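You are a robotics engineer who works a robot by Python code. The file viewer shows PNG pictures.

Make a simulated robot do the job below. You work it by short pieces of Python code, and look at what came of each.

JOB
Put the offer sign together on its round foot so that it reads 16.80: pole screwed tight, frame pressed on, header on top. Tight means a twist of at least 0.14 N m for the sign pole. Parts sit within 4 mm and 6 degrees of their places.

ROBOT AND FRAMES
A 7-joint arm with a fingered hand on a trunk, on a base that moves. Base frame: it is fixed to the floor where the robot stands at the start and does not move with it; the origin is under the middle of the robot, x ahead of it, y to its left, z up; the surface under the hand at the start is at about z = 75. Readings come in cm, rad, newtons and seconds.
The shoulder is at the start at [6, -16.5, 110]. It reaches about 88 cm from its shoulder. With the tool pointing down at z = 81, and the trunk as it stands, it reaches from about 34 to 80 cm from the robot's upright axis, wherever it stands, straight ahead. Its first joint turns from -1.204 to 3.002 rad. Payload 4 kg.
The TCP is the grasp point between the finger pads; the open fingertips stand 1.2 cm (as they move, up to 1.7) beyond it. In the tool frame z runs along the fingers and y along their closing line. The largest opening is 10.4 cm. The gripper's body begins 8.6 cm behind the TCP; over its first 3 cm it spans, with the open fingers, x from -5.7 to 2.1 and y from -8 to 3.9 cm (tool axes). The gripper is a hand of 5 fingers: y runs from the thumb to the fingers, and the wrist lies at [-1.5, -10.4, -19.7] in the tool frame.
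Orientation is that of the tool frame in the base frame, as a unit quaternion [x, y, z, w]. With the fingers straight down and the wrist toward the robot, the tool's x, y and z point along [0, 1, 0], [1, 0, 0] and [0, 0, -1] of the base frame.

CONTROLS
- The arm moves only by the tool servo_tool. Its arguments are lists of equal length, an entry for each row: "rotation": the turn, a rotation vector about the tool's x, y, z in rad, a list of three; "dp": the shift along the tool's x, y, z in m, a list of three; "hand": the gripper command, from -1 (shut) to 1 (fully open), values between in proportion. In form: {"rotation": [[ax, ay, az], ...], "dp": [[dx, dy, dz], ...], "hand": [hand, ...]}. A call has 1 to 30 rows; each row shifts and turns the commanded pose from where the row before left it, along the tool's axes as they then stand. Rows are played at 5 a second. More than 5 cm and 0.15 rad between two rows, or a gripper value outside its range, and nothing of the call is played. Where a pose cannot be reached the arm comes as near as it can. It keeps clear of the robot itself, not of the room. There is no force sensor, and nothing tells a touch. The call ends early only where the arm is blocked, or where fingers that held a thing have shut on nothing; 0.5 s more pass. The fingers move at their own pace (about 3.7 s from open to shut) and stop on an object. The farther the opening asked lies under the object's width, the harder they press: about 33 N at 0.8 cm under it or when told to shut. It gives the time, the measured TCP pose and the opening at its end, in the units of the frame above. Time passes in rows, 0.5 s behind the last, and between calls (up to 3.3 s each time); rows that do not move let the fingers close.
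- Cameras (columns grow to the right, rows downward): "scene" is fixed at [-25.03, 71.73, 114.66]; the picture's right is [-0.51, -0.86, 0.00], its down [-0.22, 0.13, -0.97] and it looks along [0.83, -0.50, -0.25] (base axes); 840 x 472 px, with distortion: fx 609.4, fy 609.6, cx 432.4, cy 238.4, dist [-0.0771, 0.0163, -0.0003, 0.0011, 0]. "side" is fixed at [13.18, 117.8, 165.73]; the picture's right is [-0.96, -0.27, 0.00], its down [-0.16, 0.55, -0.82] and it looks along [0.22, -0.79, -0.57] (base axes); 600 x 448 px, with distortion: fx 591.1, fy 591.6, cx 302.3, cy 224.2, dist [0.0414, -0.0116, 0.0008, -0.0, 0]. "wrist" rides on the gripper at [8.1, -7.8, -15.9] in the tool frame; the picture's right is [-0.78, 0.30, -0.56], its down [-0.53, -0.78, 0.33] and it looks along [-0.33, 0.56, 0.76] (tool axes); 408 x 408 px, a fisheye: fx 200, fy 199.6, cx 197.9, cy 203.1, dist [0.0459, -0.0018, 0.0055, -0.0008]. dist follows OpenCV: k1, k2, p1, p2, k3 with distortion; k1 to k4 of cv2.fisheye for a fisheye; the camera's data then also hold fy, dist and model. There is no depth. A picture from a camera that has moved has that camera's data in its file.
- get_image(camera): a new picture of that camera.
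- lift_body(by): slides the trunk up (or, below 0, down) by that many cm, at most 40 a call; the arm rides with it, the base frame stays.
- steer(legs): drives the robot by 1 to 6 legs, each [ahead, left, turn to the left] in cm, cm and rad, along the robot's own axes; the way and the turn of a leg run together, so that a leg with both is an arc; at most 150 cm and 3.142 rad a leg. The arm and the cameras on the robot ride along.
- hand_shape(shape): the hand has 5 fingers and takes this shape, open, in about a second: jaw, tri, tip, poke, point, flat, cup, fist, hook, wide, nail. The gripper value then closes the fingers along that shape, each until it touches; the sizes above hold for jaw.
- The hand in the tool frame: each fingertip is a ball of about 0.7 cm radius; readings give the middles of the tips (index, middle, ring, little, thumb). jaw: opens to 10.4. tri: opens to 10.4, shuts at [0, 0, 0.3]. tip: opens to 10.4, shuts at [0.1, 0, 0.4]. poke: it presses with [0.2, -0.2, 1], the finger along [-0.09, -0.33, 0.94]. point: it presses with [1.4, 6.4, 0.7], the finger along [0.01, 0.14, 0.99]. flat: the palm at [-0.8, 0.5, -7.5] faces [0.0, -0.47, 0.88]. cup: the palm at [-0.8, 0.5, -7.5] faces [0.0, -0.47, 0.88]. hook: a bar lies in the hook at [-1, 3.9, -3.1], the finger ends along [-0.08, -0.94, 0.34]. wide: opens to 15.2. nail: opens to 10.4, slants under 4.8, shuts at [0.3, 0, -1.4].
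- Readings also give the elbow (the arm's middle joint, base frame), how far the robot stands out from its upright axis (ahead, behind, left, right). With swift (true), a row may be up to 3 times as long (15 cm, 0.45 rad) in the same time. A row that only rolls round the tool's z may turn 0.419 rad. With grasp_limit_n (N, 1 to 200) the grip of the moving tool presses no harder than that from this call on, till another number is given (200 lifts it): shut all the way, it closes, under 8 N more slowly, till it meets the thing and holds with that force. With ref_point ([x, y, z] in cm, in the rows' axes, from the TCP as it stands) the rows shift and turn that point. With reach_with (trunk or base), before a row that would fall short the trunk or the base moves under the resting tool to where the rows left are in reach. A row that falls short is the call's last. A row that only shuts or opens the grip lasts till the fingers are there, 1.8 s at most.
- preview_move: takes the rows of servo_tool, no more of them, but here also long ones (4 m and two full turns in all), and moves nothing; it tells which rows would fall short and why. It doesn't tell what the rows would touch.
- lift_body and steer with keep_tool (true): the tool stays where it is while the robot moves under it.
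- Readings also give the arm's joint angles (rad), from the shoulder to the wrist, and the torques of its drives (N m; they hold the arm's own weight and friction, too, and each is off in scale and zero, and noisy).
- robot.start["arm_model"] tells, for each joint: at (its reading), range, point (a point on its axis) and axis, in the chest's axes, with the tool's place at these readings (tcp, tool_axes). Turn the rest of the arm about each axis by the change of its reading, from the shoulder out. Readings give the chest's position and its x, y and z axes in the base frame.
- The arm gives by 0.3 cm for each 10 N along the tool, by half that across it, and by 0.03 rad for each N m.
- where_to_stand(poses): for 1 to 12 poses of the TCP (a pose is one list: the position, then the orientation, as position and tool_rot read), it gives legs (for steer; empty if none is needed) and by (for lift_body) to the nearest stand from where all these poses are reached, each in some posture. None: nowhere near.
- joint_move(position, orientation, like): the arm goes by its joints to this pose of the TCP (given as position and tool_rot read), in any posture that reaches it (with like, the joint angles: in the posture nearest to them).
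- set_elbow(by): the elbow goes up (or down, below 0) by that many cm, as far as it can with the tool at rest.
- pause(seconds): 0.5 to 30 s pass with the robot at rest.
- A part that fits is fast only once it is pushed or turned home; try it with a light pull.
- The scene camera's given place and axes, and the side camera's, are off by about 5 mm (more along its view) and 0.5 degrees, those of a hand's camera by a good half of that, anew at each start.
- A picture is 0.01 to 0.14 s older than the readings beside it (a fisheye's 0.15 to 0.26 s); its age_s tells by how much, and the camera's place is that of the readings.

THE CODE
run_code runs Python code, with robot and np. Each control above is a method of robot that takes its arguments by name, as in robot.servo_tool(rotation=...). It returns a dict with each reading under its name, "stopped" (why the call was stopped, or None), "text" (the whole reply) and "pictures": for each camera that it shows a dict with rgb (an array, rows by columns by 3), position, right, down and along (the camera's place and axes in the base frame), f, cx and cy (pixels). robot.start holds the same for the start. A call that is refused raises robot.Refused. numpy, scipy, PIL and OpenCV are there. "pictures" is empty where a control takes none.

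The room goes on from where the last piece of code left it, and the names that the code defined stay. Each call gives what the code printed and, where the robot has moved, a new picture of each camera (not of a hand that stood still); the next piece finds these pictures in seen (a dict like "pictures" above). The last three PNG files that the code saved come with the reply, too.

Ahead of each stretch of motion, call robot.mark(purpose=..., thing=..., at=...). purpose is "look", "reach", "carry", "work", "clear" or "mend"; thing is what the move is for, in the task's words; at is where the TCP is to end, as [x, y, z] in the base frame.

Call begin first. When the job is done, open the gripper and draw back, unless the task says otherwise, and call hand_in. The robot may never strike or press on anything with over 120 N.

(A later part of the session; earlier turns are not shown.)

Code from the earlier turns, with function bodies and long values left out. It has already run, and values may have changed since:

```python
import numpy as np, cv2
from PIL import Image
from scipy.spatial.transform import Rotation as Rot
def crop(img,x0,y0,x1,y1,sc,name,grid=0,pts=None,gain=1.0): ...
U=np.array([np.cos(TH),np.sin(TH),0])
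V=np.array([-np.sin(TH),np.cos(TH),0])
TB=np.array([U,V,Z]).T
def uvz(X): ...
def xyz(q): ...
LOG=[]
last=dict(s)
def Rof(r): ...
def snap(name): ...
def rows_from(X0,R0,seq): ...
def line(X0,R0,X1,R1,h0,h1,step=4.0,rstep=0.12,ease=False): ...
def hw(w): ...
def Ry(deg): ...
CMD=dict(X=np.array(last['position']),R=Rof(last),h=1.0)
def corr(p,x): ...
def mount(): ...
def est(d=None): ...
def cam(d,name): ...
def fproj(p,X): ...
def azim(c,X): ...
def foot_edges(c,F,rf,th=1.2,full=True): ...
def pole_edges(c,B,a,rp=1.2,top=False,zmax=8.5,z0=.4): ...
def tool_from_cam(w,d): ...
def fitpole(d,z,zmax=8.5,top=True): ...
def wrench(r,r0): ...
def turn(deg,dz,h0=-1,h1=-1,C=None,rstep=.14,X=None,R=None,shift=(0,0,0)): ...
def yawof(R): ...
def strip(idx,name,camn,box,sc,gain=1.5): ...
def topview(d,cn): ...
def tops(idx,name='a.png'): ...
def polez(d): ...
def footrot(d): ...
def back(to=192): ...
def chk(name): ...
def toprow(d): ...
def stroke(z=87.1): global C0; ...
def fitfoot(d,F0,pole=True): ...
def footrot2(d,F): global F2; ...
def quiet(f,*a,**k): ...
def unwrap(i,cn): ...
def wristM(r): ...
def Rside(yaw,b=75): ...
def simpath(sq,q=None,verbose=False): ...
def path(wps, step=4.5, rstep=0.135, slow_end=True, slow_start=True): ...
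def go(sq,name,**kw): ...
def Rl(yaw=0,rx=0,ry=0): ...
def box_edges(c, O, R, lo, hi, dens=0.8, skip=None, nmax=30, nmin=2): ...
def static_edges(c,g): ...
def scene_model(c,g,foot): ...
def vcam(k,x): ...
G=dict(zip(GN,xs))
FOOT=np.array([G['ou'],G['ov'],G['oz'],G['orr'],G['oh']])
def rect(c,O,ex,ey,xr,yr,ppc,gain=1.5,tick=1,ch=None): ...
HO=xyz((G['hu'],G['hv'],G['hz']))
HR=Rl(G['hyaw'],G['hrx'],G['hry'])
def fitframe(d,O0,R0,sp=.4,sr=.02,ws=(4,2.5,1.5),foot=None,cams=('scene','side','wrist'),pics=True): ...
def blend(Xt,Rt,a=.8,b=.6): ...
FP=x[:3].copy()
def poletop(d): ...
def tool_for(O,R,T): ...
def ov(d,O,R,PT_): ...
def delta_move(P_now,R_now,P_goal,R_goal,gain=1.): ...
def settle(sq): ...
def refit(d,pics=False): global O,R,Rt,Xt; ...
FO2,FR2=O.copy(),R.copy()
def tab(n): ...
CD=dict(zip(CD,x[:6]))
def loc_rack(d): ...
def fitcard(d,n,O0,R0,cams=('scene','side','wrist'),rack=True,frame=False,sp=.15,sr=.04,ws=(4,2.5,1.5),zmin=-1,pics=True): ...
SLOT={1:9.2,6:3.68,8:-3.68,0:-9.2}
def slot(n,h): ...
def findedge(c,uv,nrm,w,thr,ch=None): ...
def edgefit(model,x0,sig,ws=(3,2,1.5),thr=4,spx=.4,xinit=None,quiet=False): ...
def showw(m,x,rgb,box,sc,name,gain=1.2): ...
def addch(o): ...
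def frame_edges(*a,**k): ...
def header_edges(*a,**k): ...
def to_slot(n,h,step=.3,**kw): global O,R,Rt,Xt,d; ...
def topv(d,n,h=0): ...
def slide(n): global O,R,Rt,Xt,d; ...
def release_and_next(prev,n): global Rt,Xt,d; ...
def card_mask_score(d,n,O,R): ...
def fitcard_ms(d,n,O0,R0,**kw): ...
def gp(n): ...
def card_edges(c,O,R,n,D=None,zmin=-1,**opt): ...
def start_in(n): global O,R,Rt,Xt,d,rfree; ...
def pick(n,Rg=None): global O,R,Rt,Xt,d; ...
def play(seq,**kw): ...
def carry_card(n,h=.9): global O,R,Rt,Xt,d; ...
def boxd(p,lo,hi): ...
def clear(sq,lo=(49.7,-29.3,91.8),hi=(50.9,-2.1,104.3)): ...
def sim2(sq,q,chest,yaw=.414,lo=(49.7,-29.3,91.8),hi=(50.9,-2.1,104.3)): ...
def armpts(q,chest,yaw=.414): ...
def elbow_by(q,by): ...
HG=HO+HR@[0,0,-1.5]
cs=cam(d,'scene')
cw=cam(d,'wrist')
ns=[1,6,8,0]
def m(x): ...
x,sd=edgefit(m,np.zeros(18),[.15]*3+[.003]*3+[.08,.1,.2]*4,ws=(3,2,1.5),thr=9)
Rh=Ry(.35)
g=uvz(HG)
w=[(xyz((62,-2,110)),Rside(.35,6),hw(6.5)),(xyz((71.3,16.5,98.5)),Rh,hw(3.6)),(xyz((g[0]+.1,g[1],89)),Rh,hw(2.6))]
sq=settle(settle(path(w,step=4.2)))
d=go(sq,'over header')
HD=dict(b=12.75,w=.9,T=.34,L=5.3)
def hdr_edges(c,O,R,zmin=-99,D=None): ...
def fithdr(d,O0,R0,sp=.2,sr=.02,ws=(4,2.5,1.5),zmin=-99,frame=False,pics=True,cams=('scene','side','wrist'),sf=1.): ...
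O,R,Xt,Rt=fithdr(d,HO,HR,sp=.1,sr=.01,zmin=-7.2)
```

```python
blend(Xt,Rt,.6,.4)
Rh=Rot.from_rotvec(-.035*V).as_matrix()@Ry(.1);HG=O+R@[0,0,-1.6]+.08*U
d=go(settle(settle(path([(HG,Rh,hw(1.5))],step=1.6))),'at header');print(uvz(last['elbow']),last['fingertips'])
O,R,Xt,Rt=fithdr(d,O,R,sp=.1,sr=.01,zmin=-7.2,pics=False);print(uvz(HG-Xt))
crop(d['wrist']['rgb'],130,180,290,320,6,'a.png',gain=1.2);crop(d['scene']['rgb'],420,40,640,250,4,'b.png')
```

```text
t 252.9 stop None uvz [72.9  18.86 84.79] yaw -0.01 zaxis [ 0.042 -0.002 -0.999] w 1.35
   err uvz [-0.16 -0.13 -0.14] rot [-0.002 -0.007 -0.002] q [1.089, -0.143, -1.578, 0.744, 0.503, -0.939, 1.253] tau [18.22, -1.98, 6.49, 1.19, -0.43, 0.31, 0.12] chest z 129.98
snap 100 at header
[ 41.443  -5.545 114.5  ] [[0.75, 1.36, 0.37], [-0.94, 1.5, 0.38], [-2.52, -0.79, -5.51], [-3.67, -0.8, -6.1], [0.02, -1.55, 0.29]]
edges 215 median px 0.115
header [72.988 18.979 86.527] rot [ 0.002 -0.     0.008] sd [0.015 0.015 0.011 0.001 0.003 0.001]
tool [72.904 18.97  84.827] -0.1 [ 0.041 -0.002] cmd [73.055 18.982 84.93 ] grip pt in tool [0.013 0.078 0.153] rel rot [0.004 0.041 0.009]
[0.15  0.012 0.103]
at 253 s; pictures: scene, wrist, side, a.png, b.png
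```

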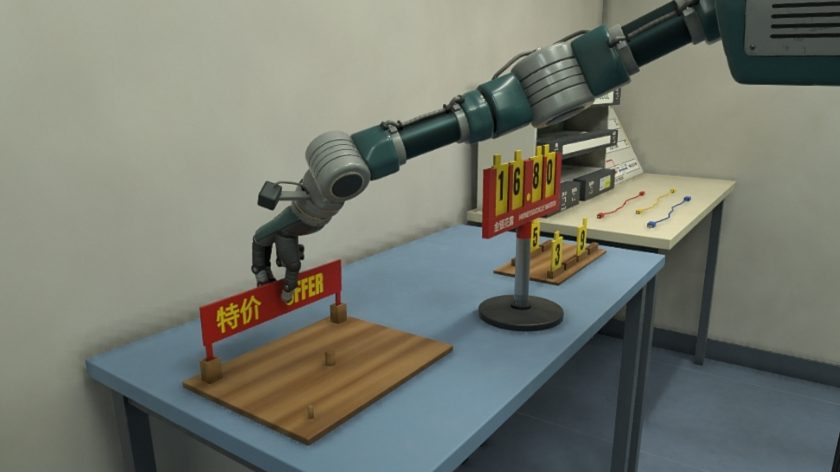

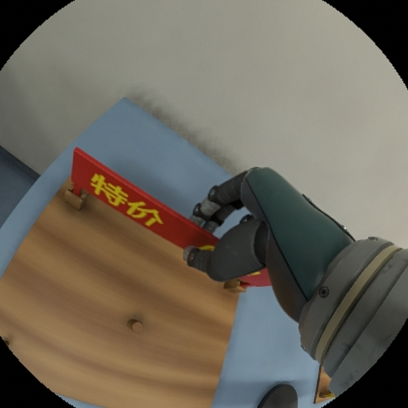

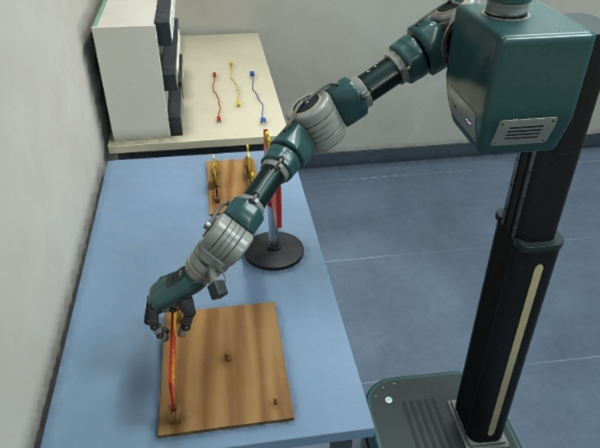

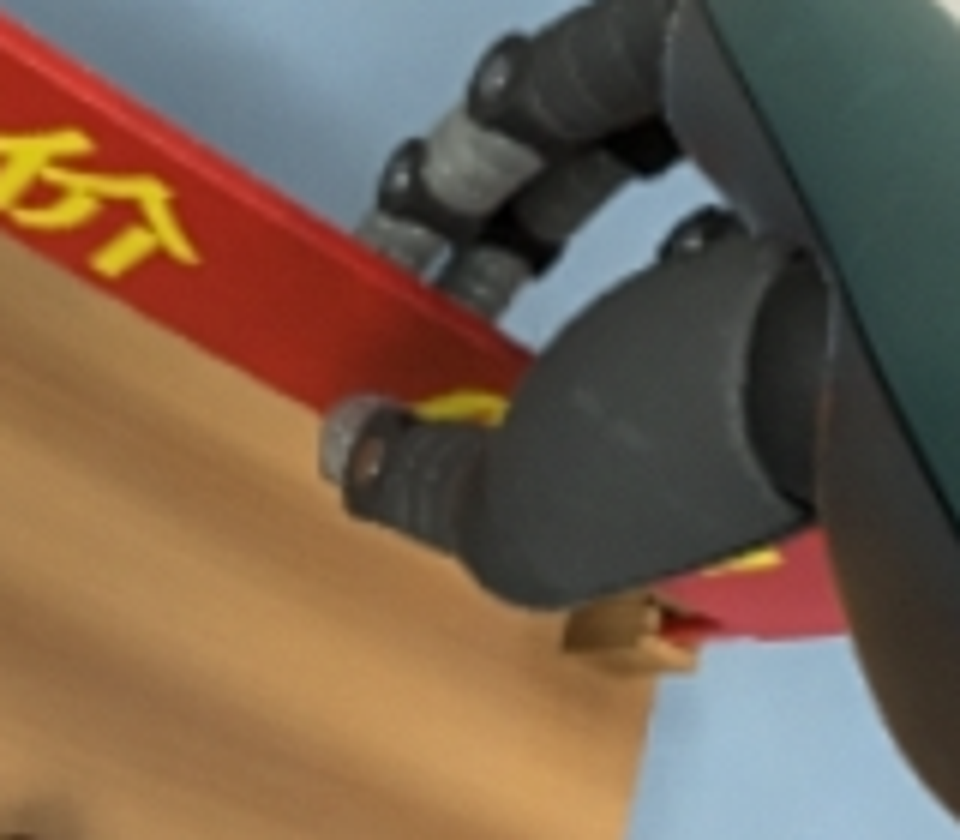

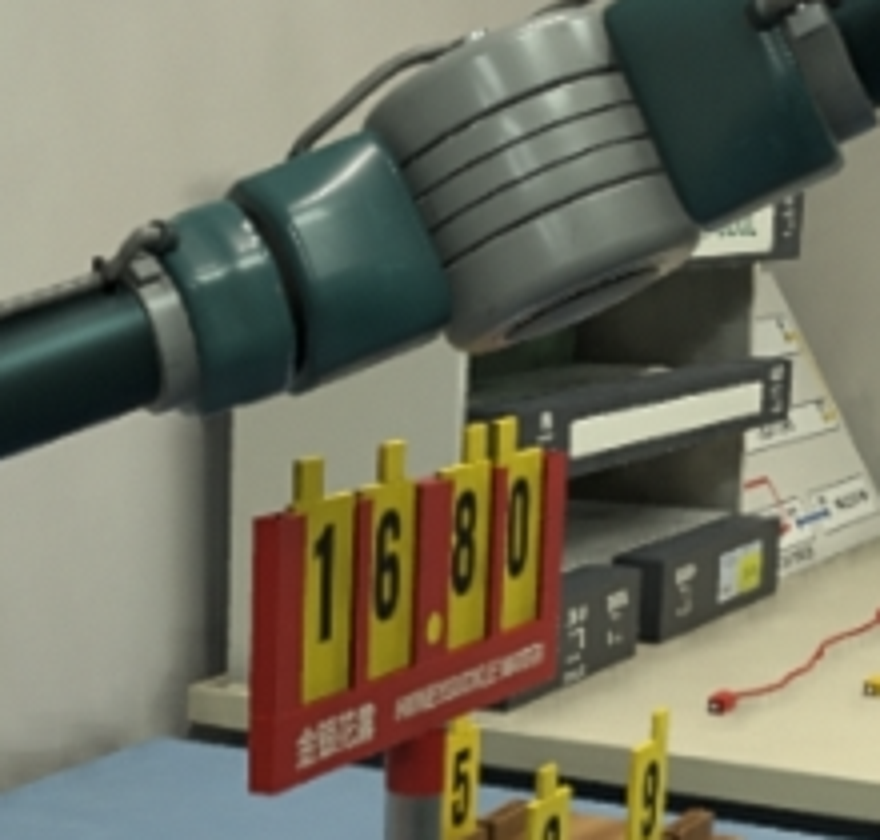

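```python
X1=CMD['X']+.1*U
r=play([(X1,CMD['R'],hw(1.2)),(X1,CMD['R'],-1),(X1,CMD['R'],-1)],grasp_limit_n=25);print(r['fingertips']);rg=r
d=snap('header gripped');O,R,Xt,Rt=fithdr(d,O,R,sp=.15,sr=.02,zmin=-7.2,pics=False)
e=uvz(O-HO);assert abs(e[0])<.45 and abs(e[1])<.3,e
robot.mark(purpose='carry',thing='header',at=(FO2+[0,0,5.8]).tolist())
r=play(settle(settle(path([(CMD['X']+[0,0,4.2],CMD['R'],-1)],step=.9))));print(wrench(r,rg),r['fingertips']);d=snap('header lifted')
O,R,Xt,Rt=fithdr(d,O+[0,0,4.2],R,sp=.25,sr=.04,ws=(5,4,2.5,1.5),zmin=-9.5)
```

```text
t 254.7 stop None uvz [72.94 18.98 84.94] yaw -0.01 zaxis [ 0.04  -0.003 -0.999] w 0.0
   err uvz [-0.21 -0.    0.01] rot [-0.003 -0.005 -0.002] q [1.089, -0.147, -1.576, 0.733, 0.504, -0.934, 1.25] tau [18.2, -2.41, 6.59, 1.55, -0.39, 0.42, 0.14] chest z 129.98
[[0.96, 0.63, 0.37], [-1.01, 0.54, 0.39], [-2.51, -0.7, -6.15], [-3.71, -0.77, -6.63], [-0.06, -0.79, 0.19]]
snap 101 header gripped
edges 206 median px 0.128
header [72.936 19.061 86.572] rot [-0.003 -0.008  0.006] sd [0.014 0.015 0.011 0.001 0.003 0.001]
tool [73.064 18.905 84.845] -0.22 [ 0.041 -0.002] cmd [73.155 18.982 84.93 ] grip pt in tool [ 0.151 -0.119  0.118] rel rot [-0.001  0.033  0.01 ]
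t 256.6 stop None uvz [73.04 18.93 89.06] yaw -0.1 zaxis [ 0.044 -0.002 -0.999] w 0.0
   err uvz [-0.11 -0.05 -0.07] rot [-0.002 -0.009 -0.004] q [1.14, -0.096, -1.538, 0.873, 0.524, -1.04, 1.241] tau [18.4, -2.54, 7.63, 1.05, -0.49, 0.44, 0.09] chest z 129.98
[ 1.5   0.46  0.58 -0.12  0.28  0.01] [[0.88, 0.57, 0.38], [-0.94, 0.53, 0.42], [-2.41, -0.39, -6.59], [-3.7, -0.63, -7.17], [0.05, -0.75, 0.3]]
snap 102 header lifted
edges 295 median px 0.157
header [72.958 19.162 90.699] rot [-0.006  0.011 -0.026] sd [0.014 0.014 0.01  0.001 0.002 0.001]
tool [73.039 19.081 88.975] -0.11 [ 0.041 -0.001] cmd [73.155 18.982 89.13 ] grip pt in tool [ 0.07  -0.108  0.122] rel rot [-0.005  0.052 -0.024]
at 257 s; pictures: scene, wrist, side, a.png, b.png, c.png
```

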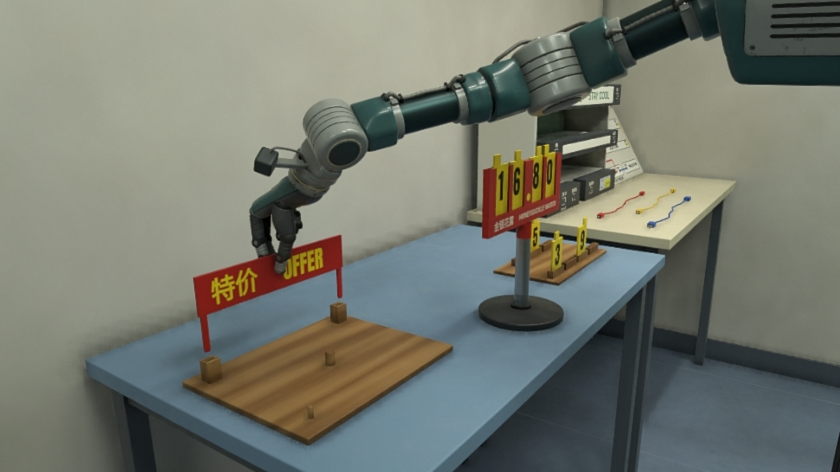

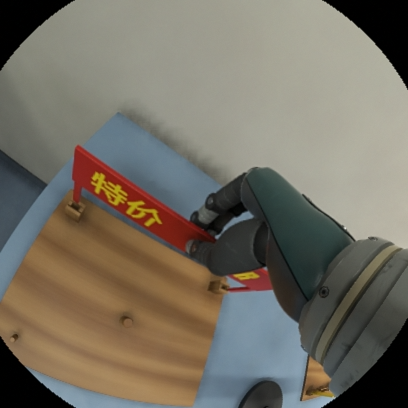

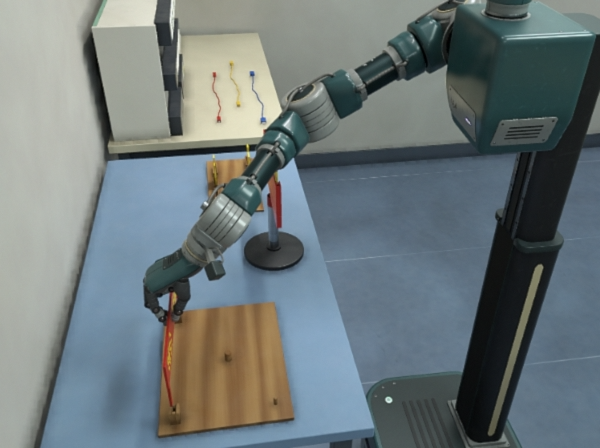

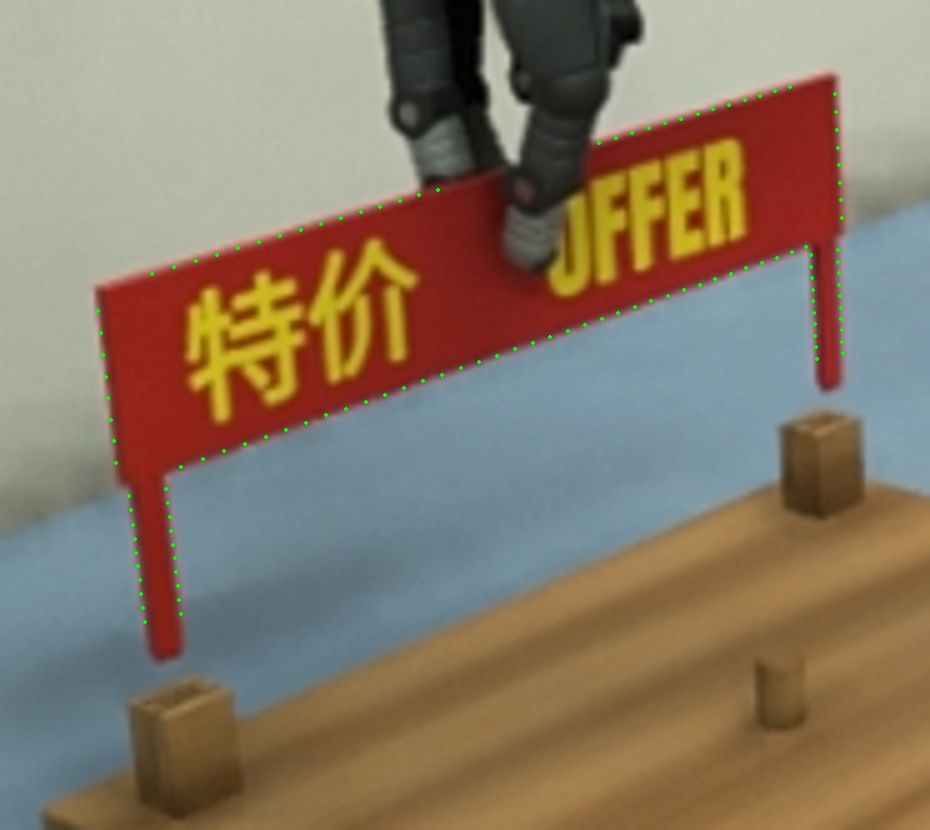

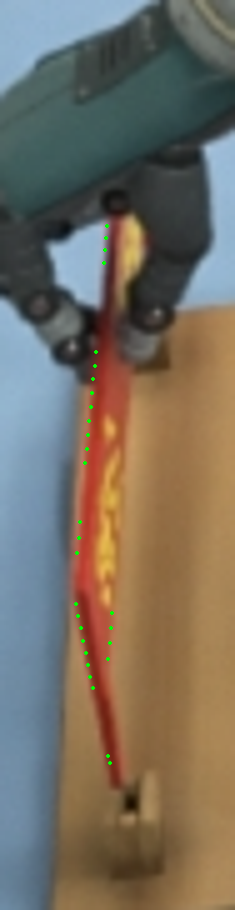

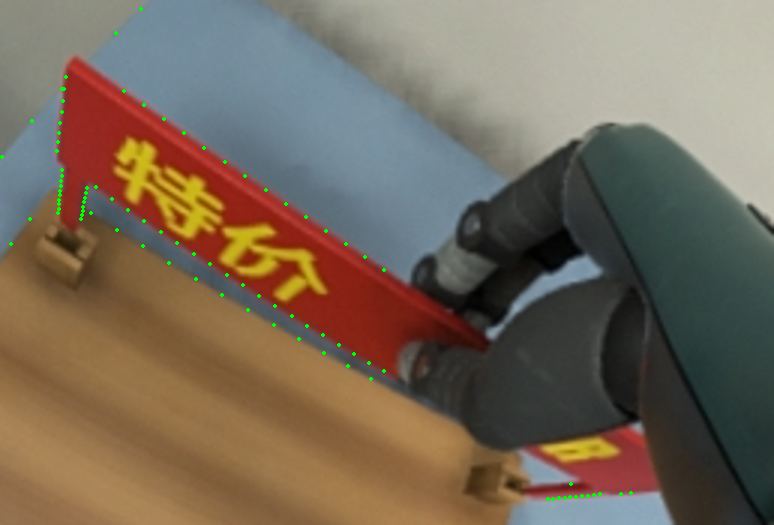

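```python
cs=cam(d,'scene')
ims=[rect(cs,O,-R[:,1],-R[:,2],(s-1.8,s+1.8),(4.5,11.6),120,gain=1.4,tick=.5) for s in (-12.75,12.75)]
Image.fromarray(np.hstack(ims)).save('a.png')
def m(x):
    D=dict(b=12.75+x[0],w=.9+x[1],T=.34+x[2],L=5.3);O_=O+xyz(x[3:6]);R_=Rot.from_rotvec(xyz(x[6:9])).as_matrix()@R;o=[]
    for c in (cs,cam(d,'side'),corr(d['w'],x[9:15])): o+=hdr_edges(c,O_,R_,-9.9,D)
    return o
x,sd=edgefit(m,np.zeros(15),[.1,.1,.05]+[.05]*3+[.005]*3+[.03]*3+[.001]*3,ws=(2.5,1.5),thr=8);print(x,sd)
```

```text
edges 228 median px 0.136
[-0.034 -0.09   0.003 -0.011  0.018  0.006  0.    -0.    -0.001 -0.005 -0.006 -0.007  0.    -0.     0.   ] [0.013 0.03  0.037 0.015 0.016 0.01  0.001 0.002 0.001 0.023 0.019 0.025 0.001 0.001 0.001]
at 257 s; pictures: a.png
```

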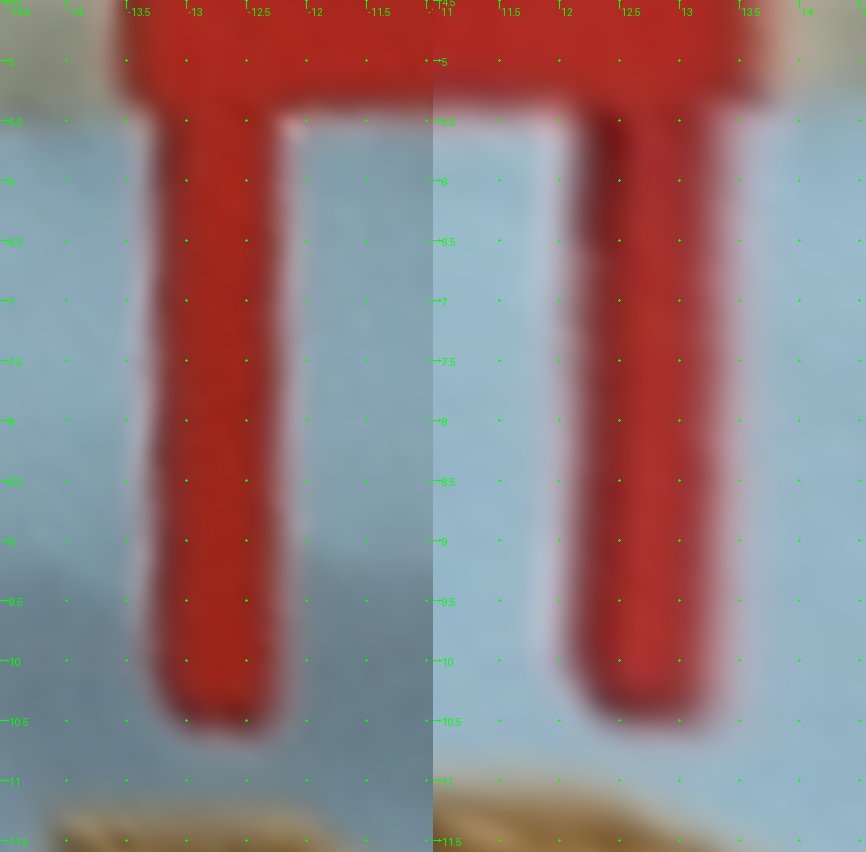

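```python
HD.update(b=12.71,w=.81,L=5.27);HL=G['hH']+HD['L']
Th=(Rt.T@(O-Xt),Rt.T@R);X1,R1=tool_for(FO2+FR2@[.2,.15,HL+1.0],FR2,Th);p=uvz(CMD['X']);q=uvz(X1);print(q,yawof(R1),uvz(R1[:,2]))
w=[(xyz((71.5,16,98)),CMD['R'],-1),(xyz((63,-3,110)),R1,-1),(xyz((54,-14.5,q[2]+1.8)),R1,-1),(X1,R1,-1)]
sq=path(w,step=3.8);print(len(sq));simpath(sq);print(clear(sq).min(0))
for a,b,_ in sq:
    c=uvz(a+b@Th[0]);assert c[0]>53.5 or c[2]-HL>104.6 or abs(c[1]-uvz(FO2)[1])<.7,c
robot.mark(purpose='carry',thing='header',at=(X1-[0,0,4]).tolist())
d=go(settle(settle(sq)),'header over frame');Xe,Re=est();print(last['fingertips'])
O,R,Xt,Rt=fithdr(d,Xe+Re@Th[0],Re@Th[1],sp=.25,sr=.03,ws=(5,4,2.5,1.5),zmin=-10.1,frame=True)
```

```text
[ 50.617 -15.604 112.176] 1.3986832064363692 [ 0.049  0.006 -0.999]
17
end [ 1.31  1.31 -1.24  2.4   0.99 -1.32  1.09] min|q6| 1.04 max step 0.14 margin [1.6  0.31 1.03 0.12 1.84 0.58 1.76] elbow [ 22. -44. 128.]
[22.605 10.381  6.867]
t 260.7 stop None uvz [ 50.51 -15.68 111.97] yaw 1.63 zaxis [ 0.051  0.01  -0.999] w 0.0
   err uvz [-0.11 -0.07 -0.21] rot [ 0.003 -0.002  0.004] q [1.323, 1.3, -1.257, 2.412, 0.969, -1.326, 1.107] tau [9.17, 2.44, 9.87, -1.24, -0.5, 0.4, 0.09] chest z 130.01
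snap 103 header over frame
[[1.26, 0.55, 0.39], [-1.24, 0.68, 0.34], [-2.41, -0.39, -6.59], [-3.7, -0.63, -7.17], [0.05, -0.75, 0.3]]
edges 443 median px 0.184
header [ 50.13  -15.714 113.661] rot [0.047 0.053 0.006] sd [0.016 0.023 0.011 0.001 0.002 0.001]
tool [ 50.194 -15.699 111.861] 1.58 [0.061 0.007] cmd [ 50.617 -15.604 112.176] grip pt in tool [ 0.075 -0.163  0.035] rel rot [ 0.041  0.114 -0.023]
frame d [-0.029  0.044  0.015  0.002  0.     0.   ] rel [0.044 0.05  0.005] 
 leg ends in frame [array([-0.744, 13.117,  1.33 ]), array([ -0.636, -12.278,   0.208])]
at 261 s; pictures: scene, wrist, side, a.png, b.png, c.png
```

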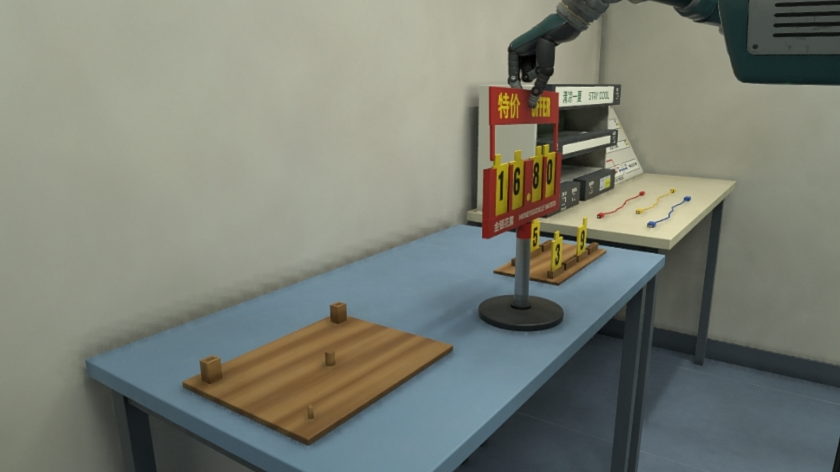

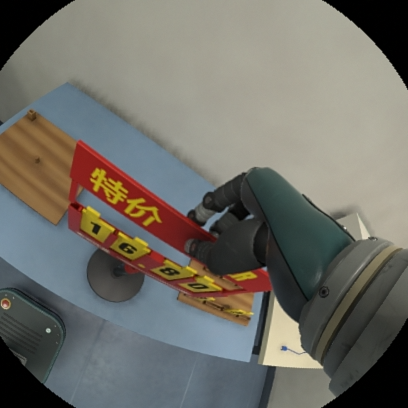

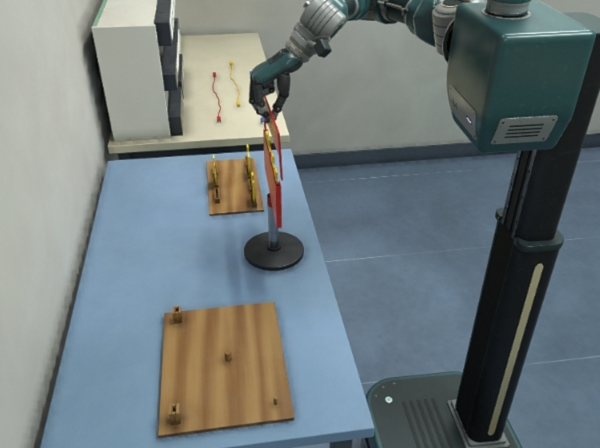

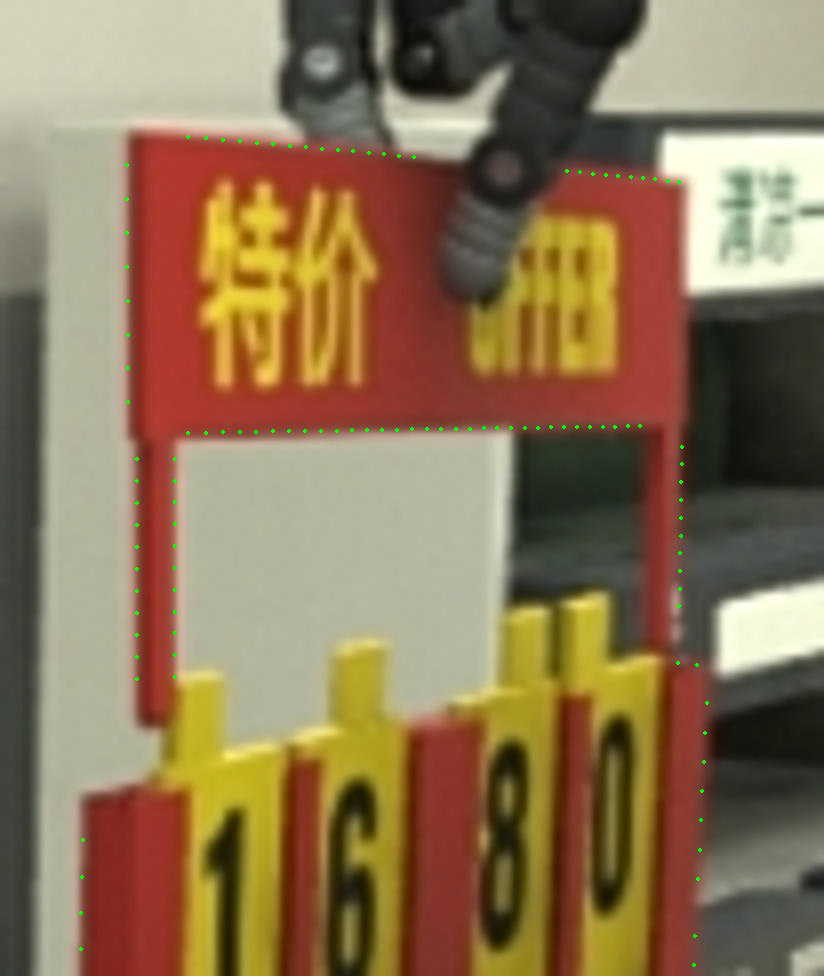

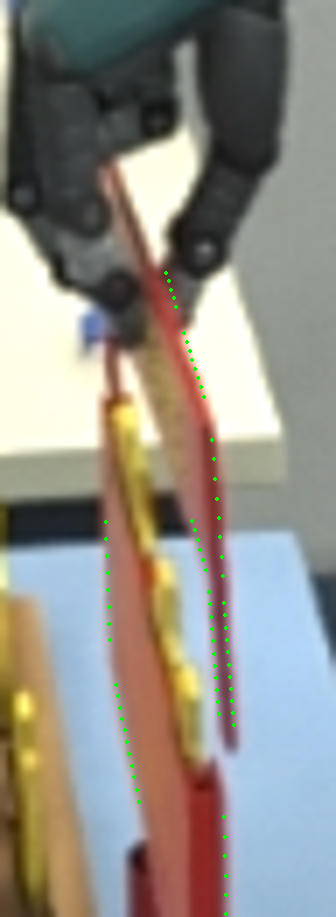

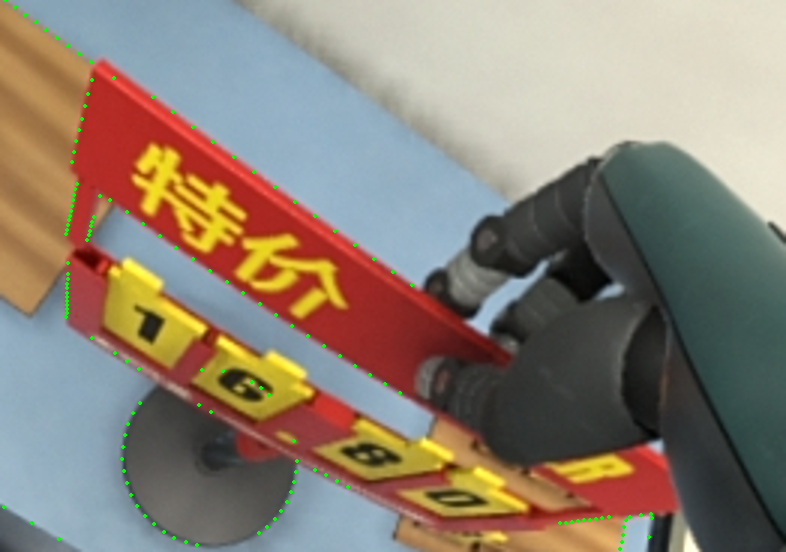

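```python
def legview(d,name='b.png'):
    Fo,Fr=d['frame']
    ims=[rect(d['w'],Fo,-Fr[:,1],-Fr[:,0],(s-2.5,s+2.5),(-2.5,2.5),100,gain=1.4,tick=.5) for s in (-12.7,12.7)]
    Image.fromarray(np.hstack(ims)).save(name)
def to_holes(h,gain=.9,step=.3,**kw):
    global O,R,Xt,Rt,d
    Fo,Fr=d['frame'];Pg=Fo+Fr@[0,0,h]
    X1,R1=delta_move(O-HL*R[:,2],R,Pg,Fr,gain)
    sq=settle(settle(line(CMD['X'],CMD['R'],X1,R1,-1,-1,step=step,rstep=.025)));simpath(sq+line(X1,R1,X1-[0,0,4],R1,-1,-1,step=1))
    r=play(sq);print(r['fingertips']);d=snap('header h %g'%h)
    O,R,Xt,Rt=fithdr(d,Pg+HL*Fr[:,2],Fr,sp=.2,sr=.025,ws=(4,2.5,1.5),zmin=-10.1,frame=True,**kw)
to_holes(.65)
```

```text
end [ 1.23  1.28 -1.33  2.41  0.76 -1.28  1.17] min|q6| 1.28 max step 0.04 margin [1.64 1.27 1.23 0.09 1.89 0.66 1.83] elbow [ 22. -44. 127.]
t 262.6 stop None uvz [ 50.65 -15.71 111.88] yaw 1.36 zaxis [ 0.095 -0.031 -0.995] w 0.0
   err uvz [-0.26 -0.03 -0.2 ] rot [ 0.002 -0.001  0.001] q [1.314, 1.286, -1.267, 2.438, 0.887, -1.358, 1.133] tau [9.61, 1.52, 9.81, -0.86, -0.54, 0.39, 0.17] chest z 130.01
[[1.01, 0.47, 0.4], [-0.98, 0.6, 0.45], [-2.41, -0.39, -6.59], [-3.7, -0.63, -7.17], [-0.13, -0.69, 0.22]]
snap 104 header h 0.65
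edges 423 median px 0.177
header [ 50.319 -15.635 113.634] rot [-0.02   0.048  0.061] sd [0.018 0.022 0.012 0.002 0.002 0.001]
tool [ 50.515 -15.8   111.87 ] 1.38 [ 0.097 -0.033] cmd [ 50.912 -15.677 112.085] grip pt in tool [ 0.134 -0.287  0.051] rel rot [0.018 0.144 0.041]
frame d [-0.02   0.008  0.015  0.001  0.    -0.001] rel [-0.022  0.045  0.061] 
 leg ends in frame [array([-1.23 , 12.499,  0.475]), array([  0.332, -12.868,   0.989])]
at 263 s; pictures: scene, wrist, side, a.png, b.png, c.png
```

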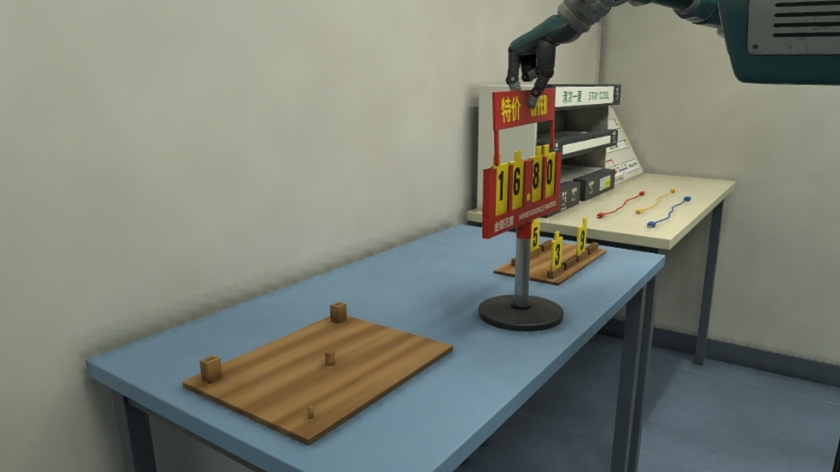

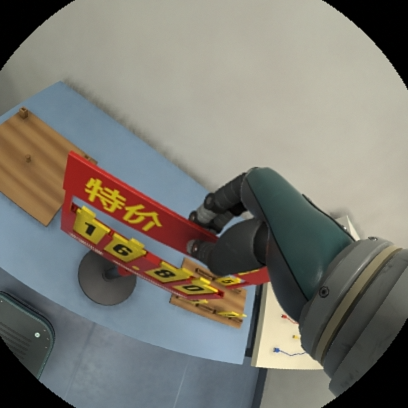

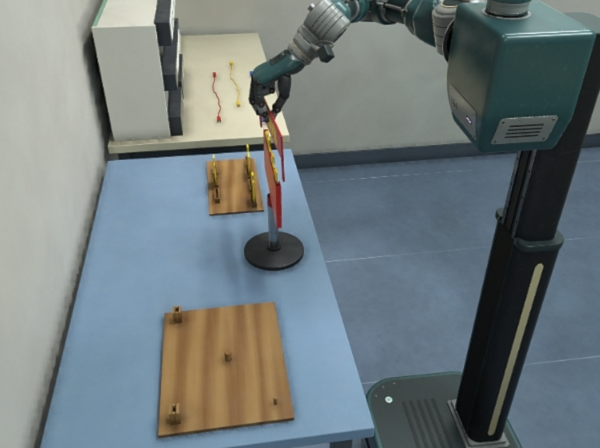

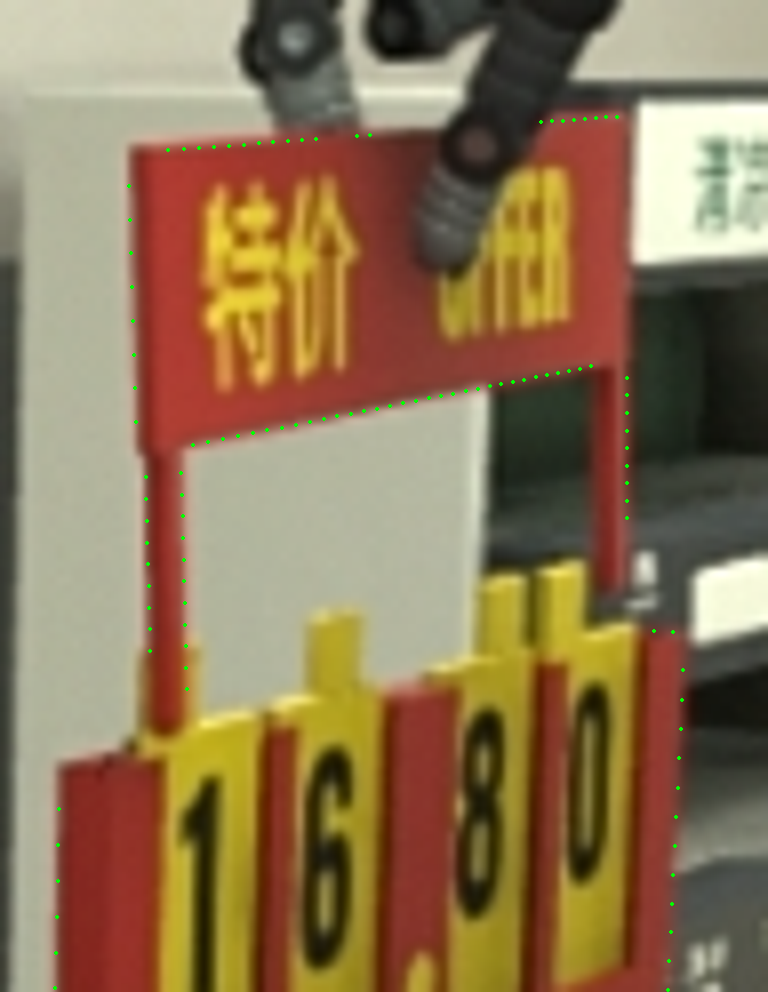

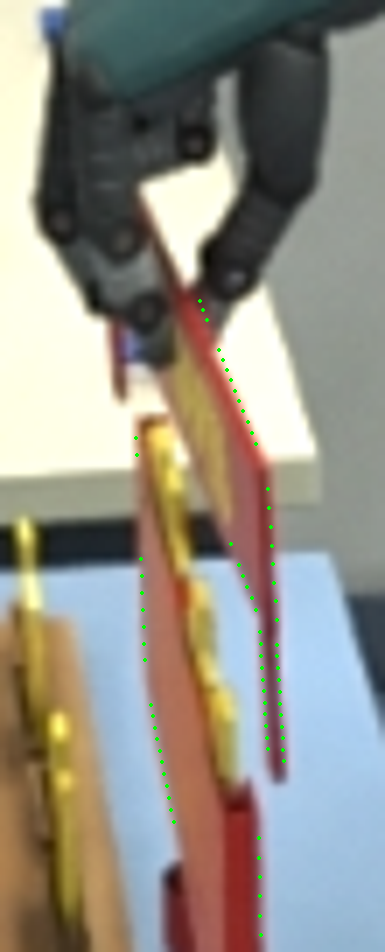

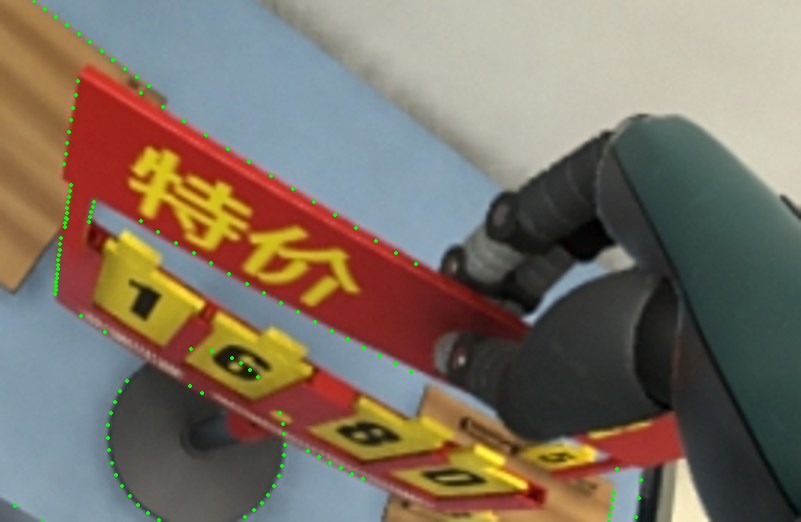

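```python
Fo,Fr=d['frame'];X1,R1=delta_move(O-HL*R[:,2],R,Fo+Fr@[0,0,.6],Fr,.95)
sq=line(CMD['X'],CMD['R'],X1,R1,-1,-1,step=.3,rstep=.025)+line(X1,R1,X1-[0,0,4.5],R1,-1,-1,step=1)
pv=robot.preview_move(**rows_from(CMD['X'],CMD['R'],sq));print(pv['text'])
assert 'every row is in reach' in pv['text']
to_holes(.6,.95)
```

```text
every row is in reach
fingertips at the last pose, as now bent (base frame): [[52.8, 7.9, 107.0], [53.7, 6.1, 107.0], [52.4, 4.0, 113.8], [52.6, 2.8, 114.3], [52.1, 6.4, 107.0]]
end [ 1.2   1.29 -1.34  2.44  0.68 -1.3   1.27] min|q6| 1.3 max step 0.04 margin [1.65 1.28 1.23 0.07 1.98 0.64 1.74] elbow [ 22. -44. 126.]
t 263.9 stop None uvz [ 50.6  -15.8  111.78] yaw -2.16 zaxis [ 0.132 -0.017 -0.991] w 0.0
   err uvz [-0.39 -0.1  -0.19] rot [0.003 0.001 0.001] q [1.293, 1.288, -1.269, 2.464, 0.815, -1.375, 1.225] tau [9.25, 2.02, 9.3, -0.82, -0.61, 0.38, 0.1] chest z 130.01
[[0.53, 0.46, 0.39], [-1.04, 0.73, 0.44], [-2.41, -0.39, -6.59], [-3.7, -0.63, -7.17], [-0.56, -0.67, 0.15]]
snap 105 header h 0.6
edges 278 median px 0.154
header [ 50.105 -15.468 113.696] rot [-0.091  0.009  0.03 ] sd [0.072 0.065 0.026 0.004 0.007 0.008]
tool [ 50.777 -15.727 111.896] -2.18 [ 0.131 -0.02 ] cmd [ 50.985 -15.701 111.972] grip pt in tool [ 0.063 -0.688 -0.05 ] rel rot [-0.072  0.138  0.075]
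frame d [-0.013 -0.006  0.009  0.001 -0.    -0.   ] rel [-0.093  0.005  0.03 ] 
 leg ends in frame [array([-0.622, 11.906, -0.346]), array([  0.14 , -13.393,   2.008])]
at 264 s; pictures: scene, wrist, side, a.png, b.png, c.png
```

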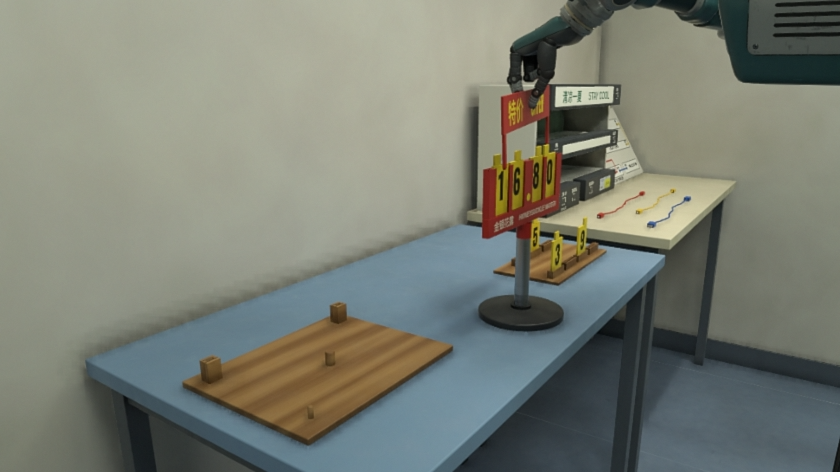

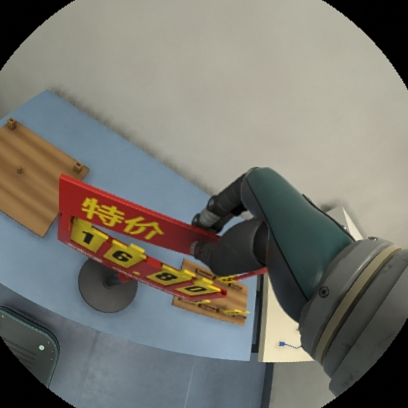

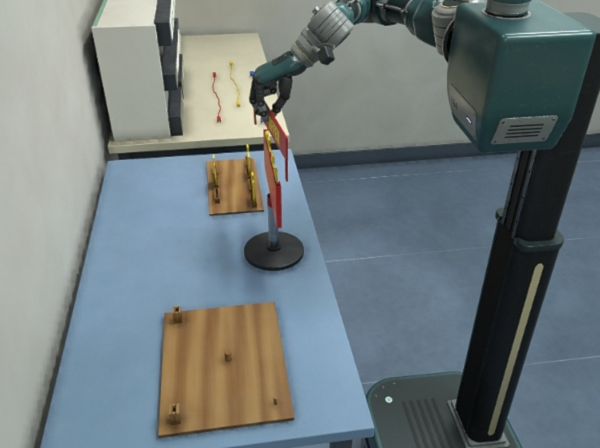

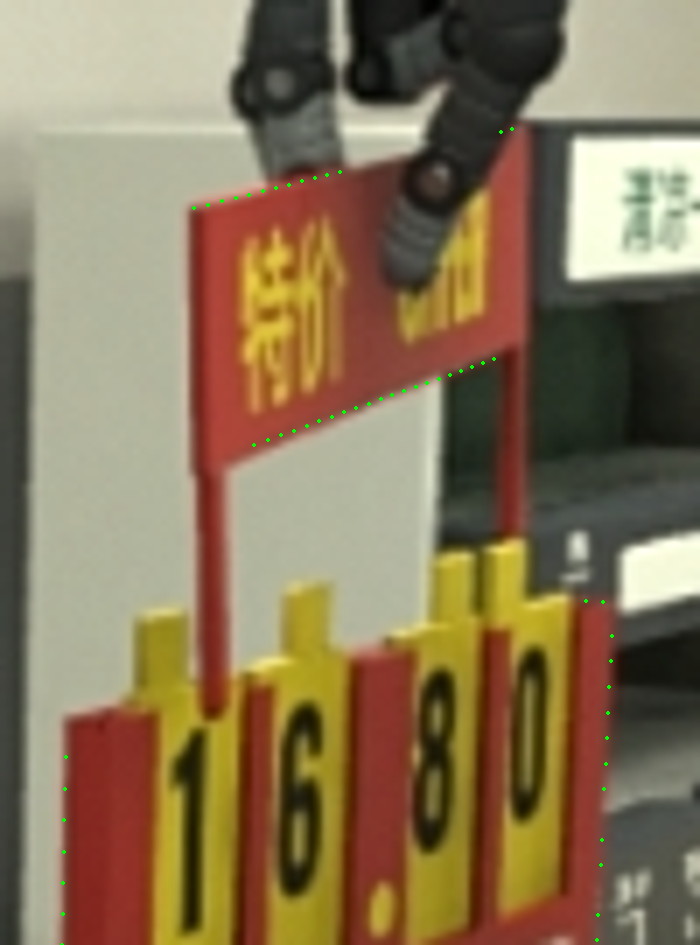

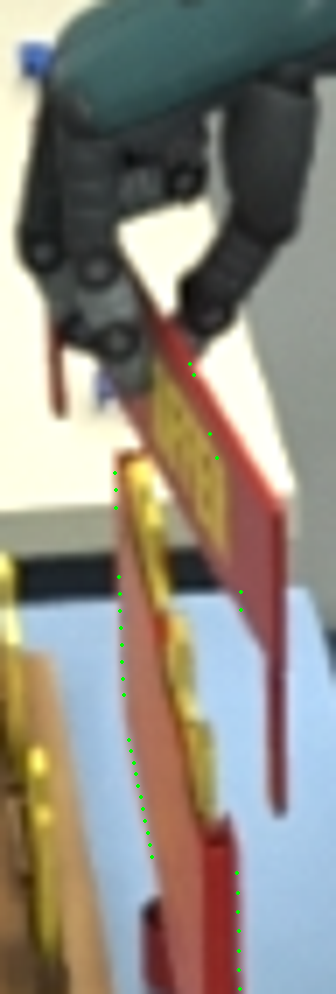

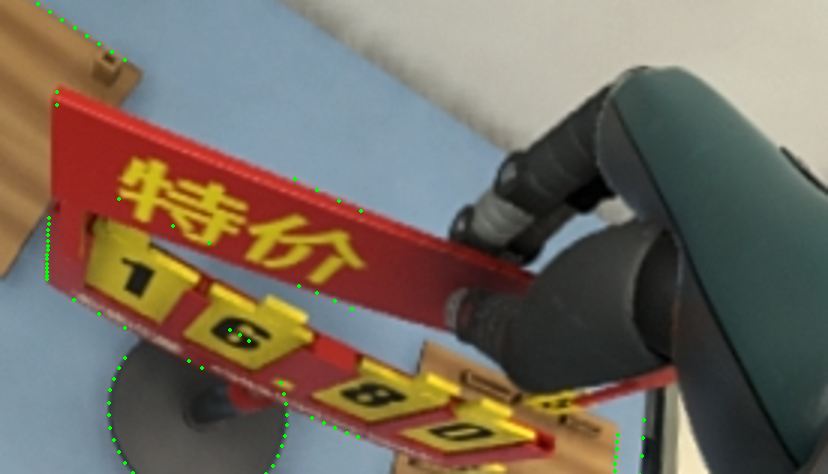

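```python
d2=dict(name='recheck',r=d['r'])
for c in ('scene','side','wrist'):
    rr=robot.get_image(camera=c);d2[c]=rr['pictures'][c]
print({k:v for k,v in rr.items() if k!='pictures'})
Xe,Re=est()
for yw in (.12,.16,.2):
    R0=Rot.from_rotvec(xyz((-.08,.0,yw))).as_matrix()@FR2;O0=Xe+Re@[-.2,-.15,0]+1.85*R0[:,2]
    O,R,Xt,Rt=fithdr(d2,O0,R0,sp=.3,sr=.05,ws=(6,5,4,2.5,1.5),zmin=-10.1,frame=True,pics=yw==.16)
```

```text
{'stopped': None, 'text': 'taken', 'taken': ''}
edges 419 median px 0.153
header [ 50.638 -15.993 113.539] rot [-0.052  0.03   0.168] sd [0.015 0.023 0.013 0.002 0.002 0.001]
tool [ 50.613 -15.747 111.772] -2.15 [ 0.136 -0.02 ] cmd [ 50.985 -15.701 111.972] grip pt in tool [-0.345 -0.019  0.083] rel rot [-0.023  0.164  0.21 ]
frame d [-0.023  0.01   0.012  0.001  0.    -0.001] rel [-0.054  0.026  0.167] 
 leg ends in frame [array([-2.017, 11.626, -0.003]), array([  2.234, -13.402,   1.298])]
edges 419 median px 0.155
header [ 50.638 -15.993 113.539] rot [-0.052  0.03   0.168] sd [0.015 0.023 0.013 0.002 0.002 0.001]
tool [ 50.613 -15.747 111.772] -2.15 [ 0.136 -0.02 ] cmd [ 50.985 -15.701 111.972] grip pt in tool [-0.345 -0.019  0.083] rel rot [-0.023  0.164  0.21 ]
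frame d [-0.023  0.01   0.012  0.001  0.    -0.001] rel [-0.054  0.026  0.167] 
 leg ends in frame [array([-2.017, 11.626, -0.003]), array([  2.234, -13.402,   1.298])]
edges 418 median px 0.154
header [ 50.638 -15.992 113.54 ] rot [-0.052  0.03   0.168] sd [0.015 0.023 0.013 0.002 0.002 0.001]
tool [ 50.613 -15.747 111.772] -2.15 [ 0.136 -0.02 ] cmd [ 50.985 -15.701 111.972] grip pt in tool [-0.344 -0.019  0.082] rel rot [-0.023  0.164  0.21 ]
frame d [-0.023  0.01   0.012  0.001  0.    -0.001] rel [-0.054  0.026  0.167] 
 leg ends in frame [array([-2.016, 11.625, -0.004]), array([  2.235, -13.403,   1.302])]
at 264 s; pictures: a.png, b.png, c.png
```

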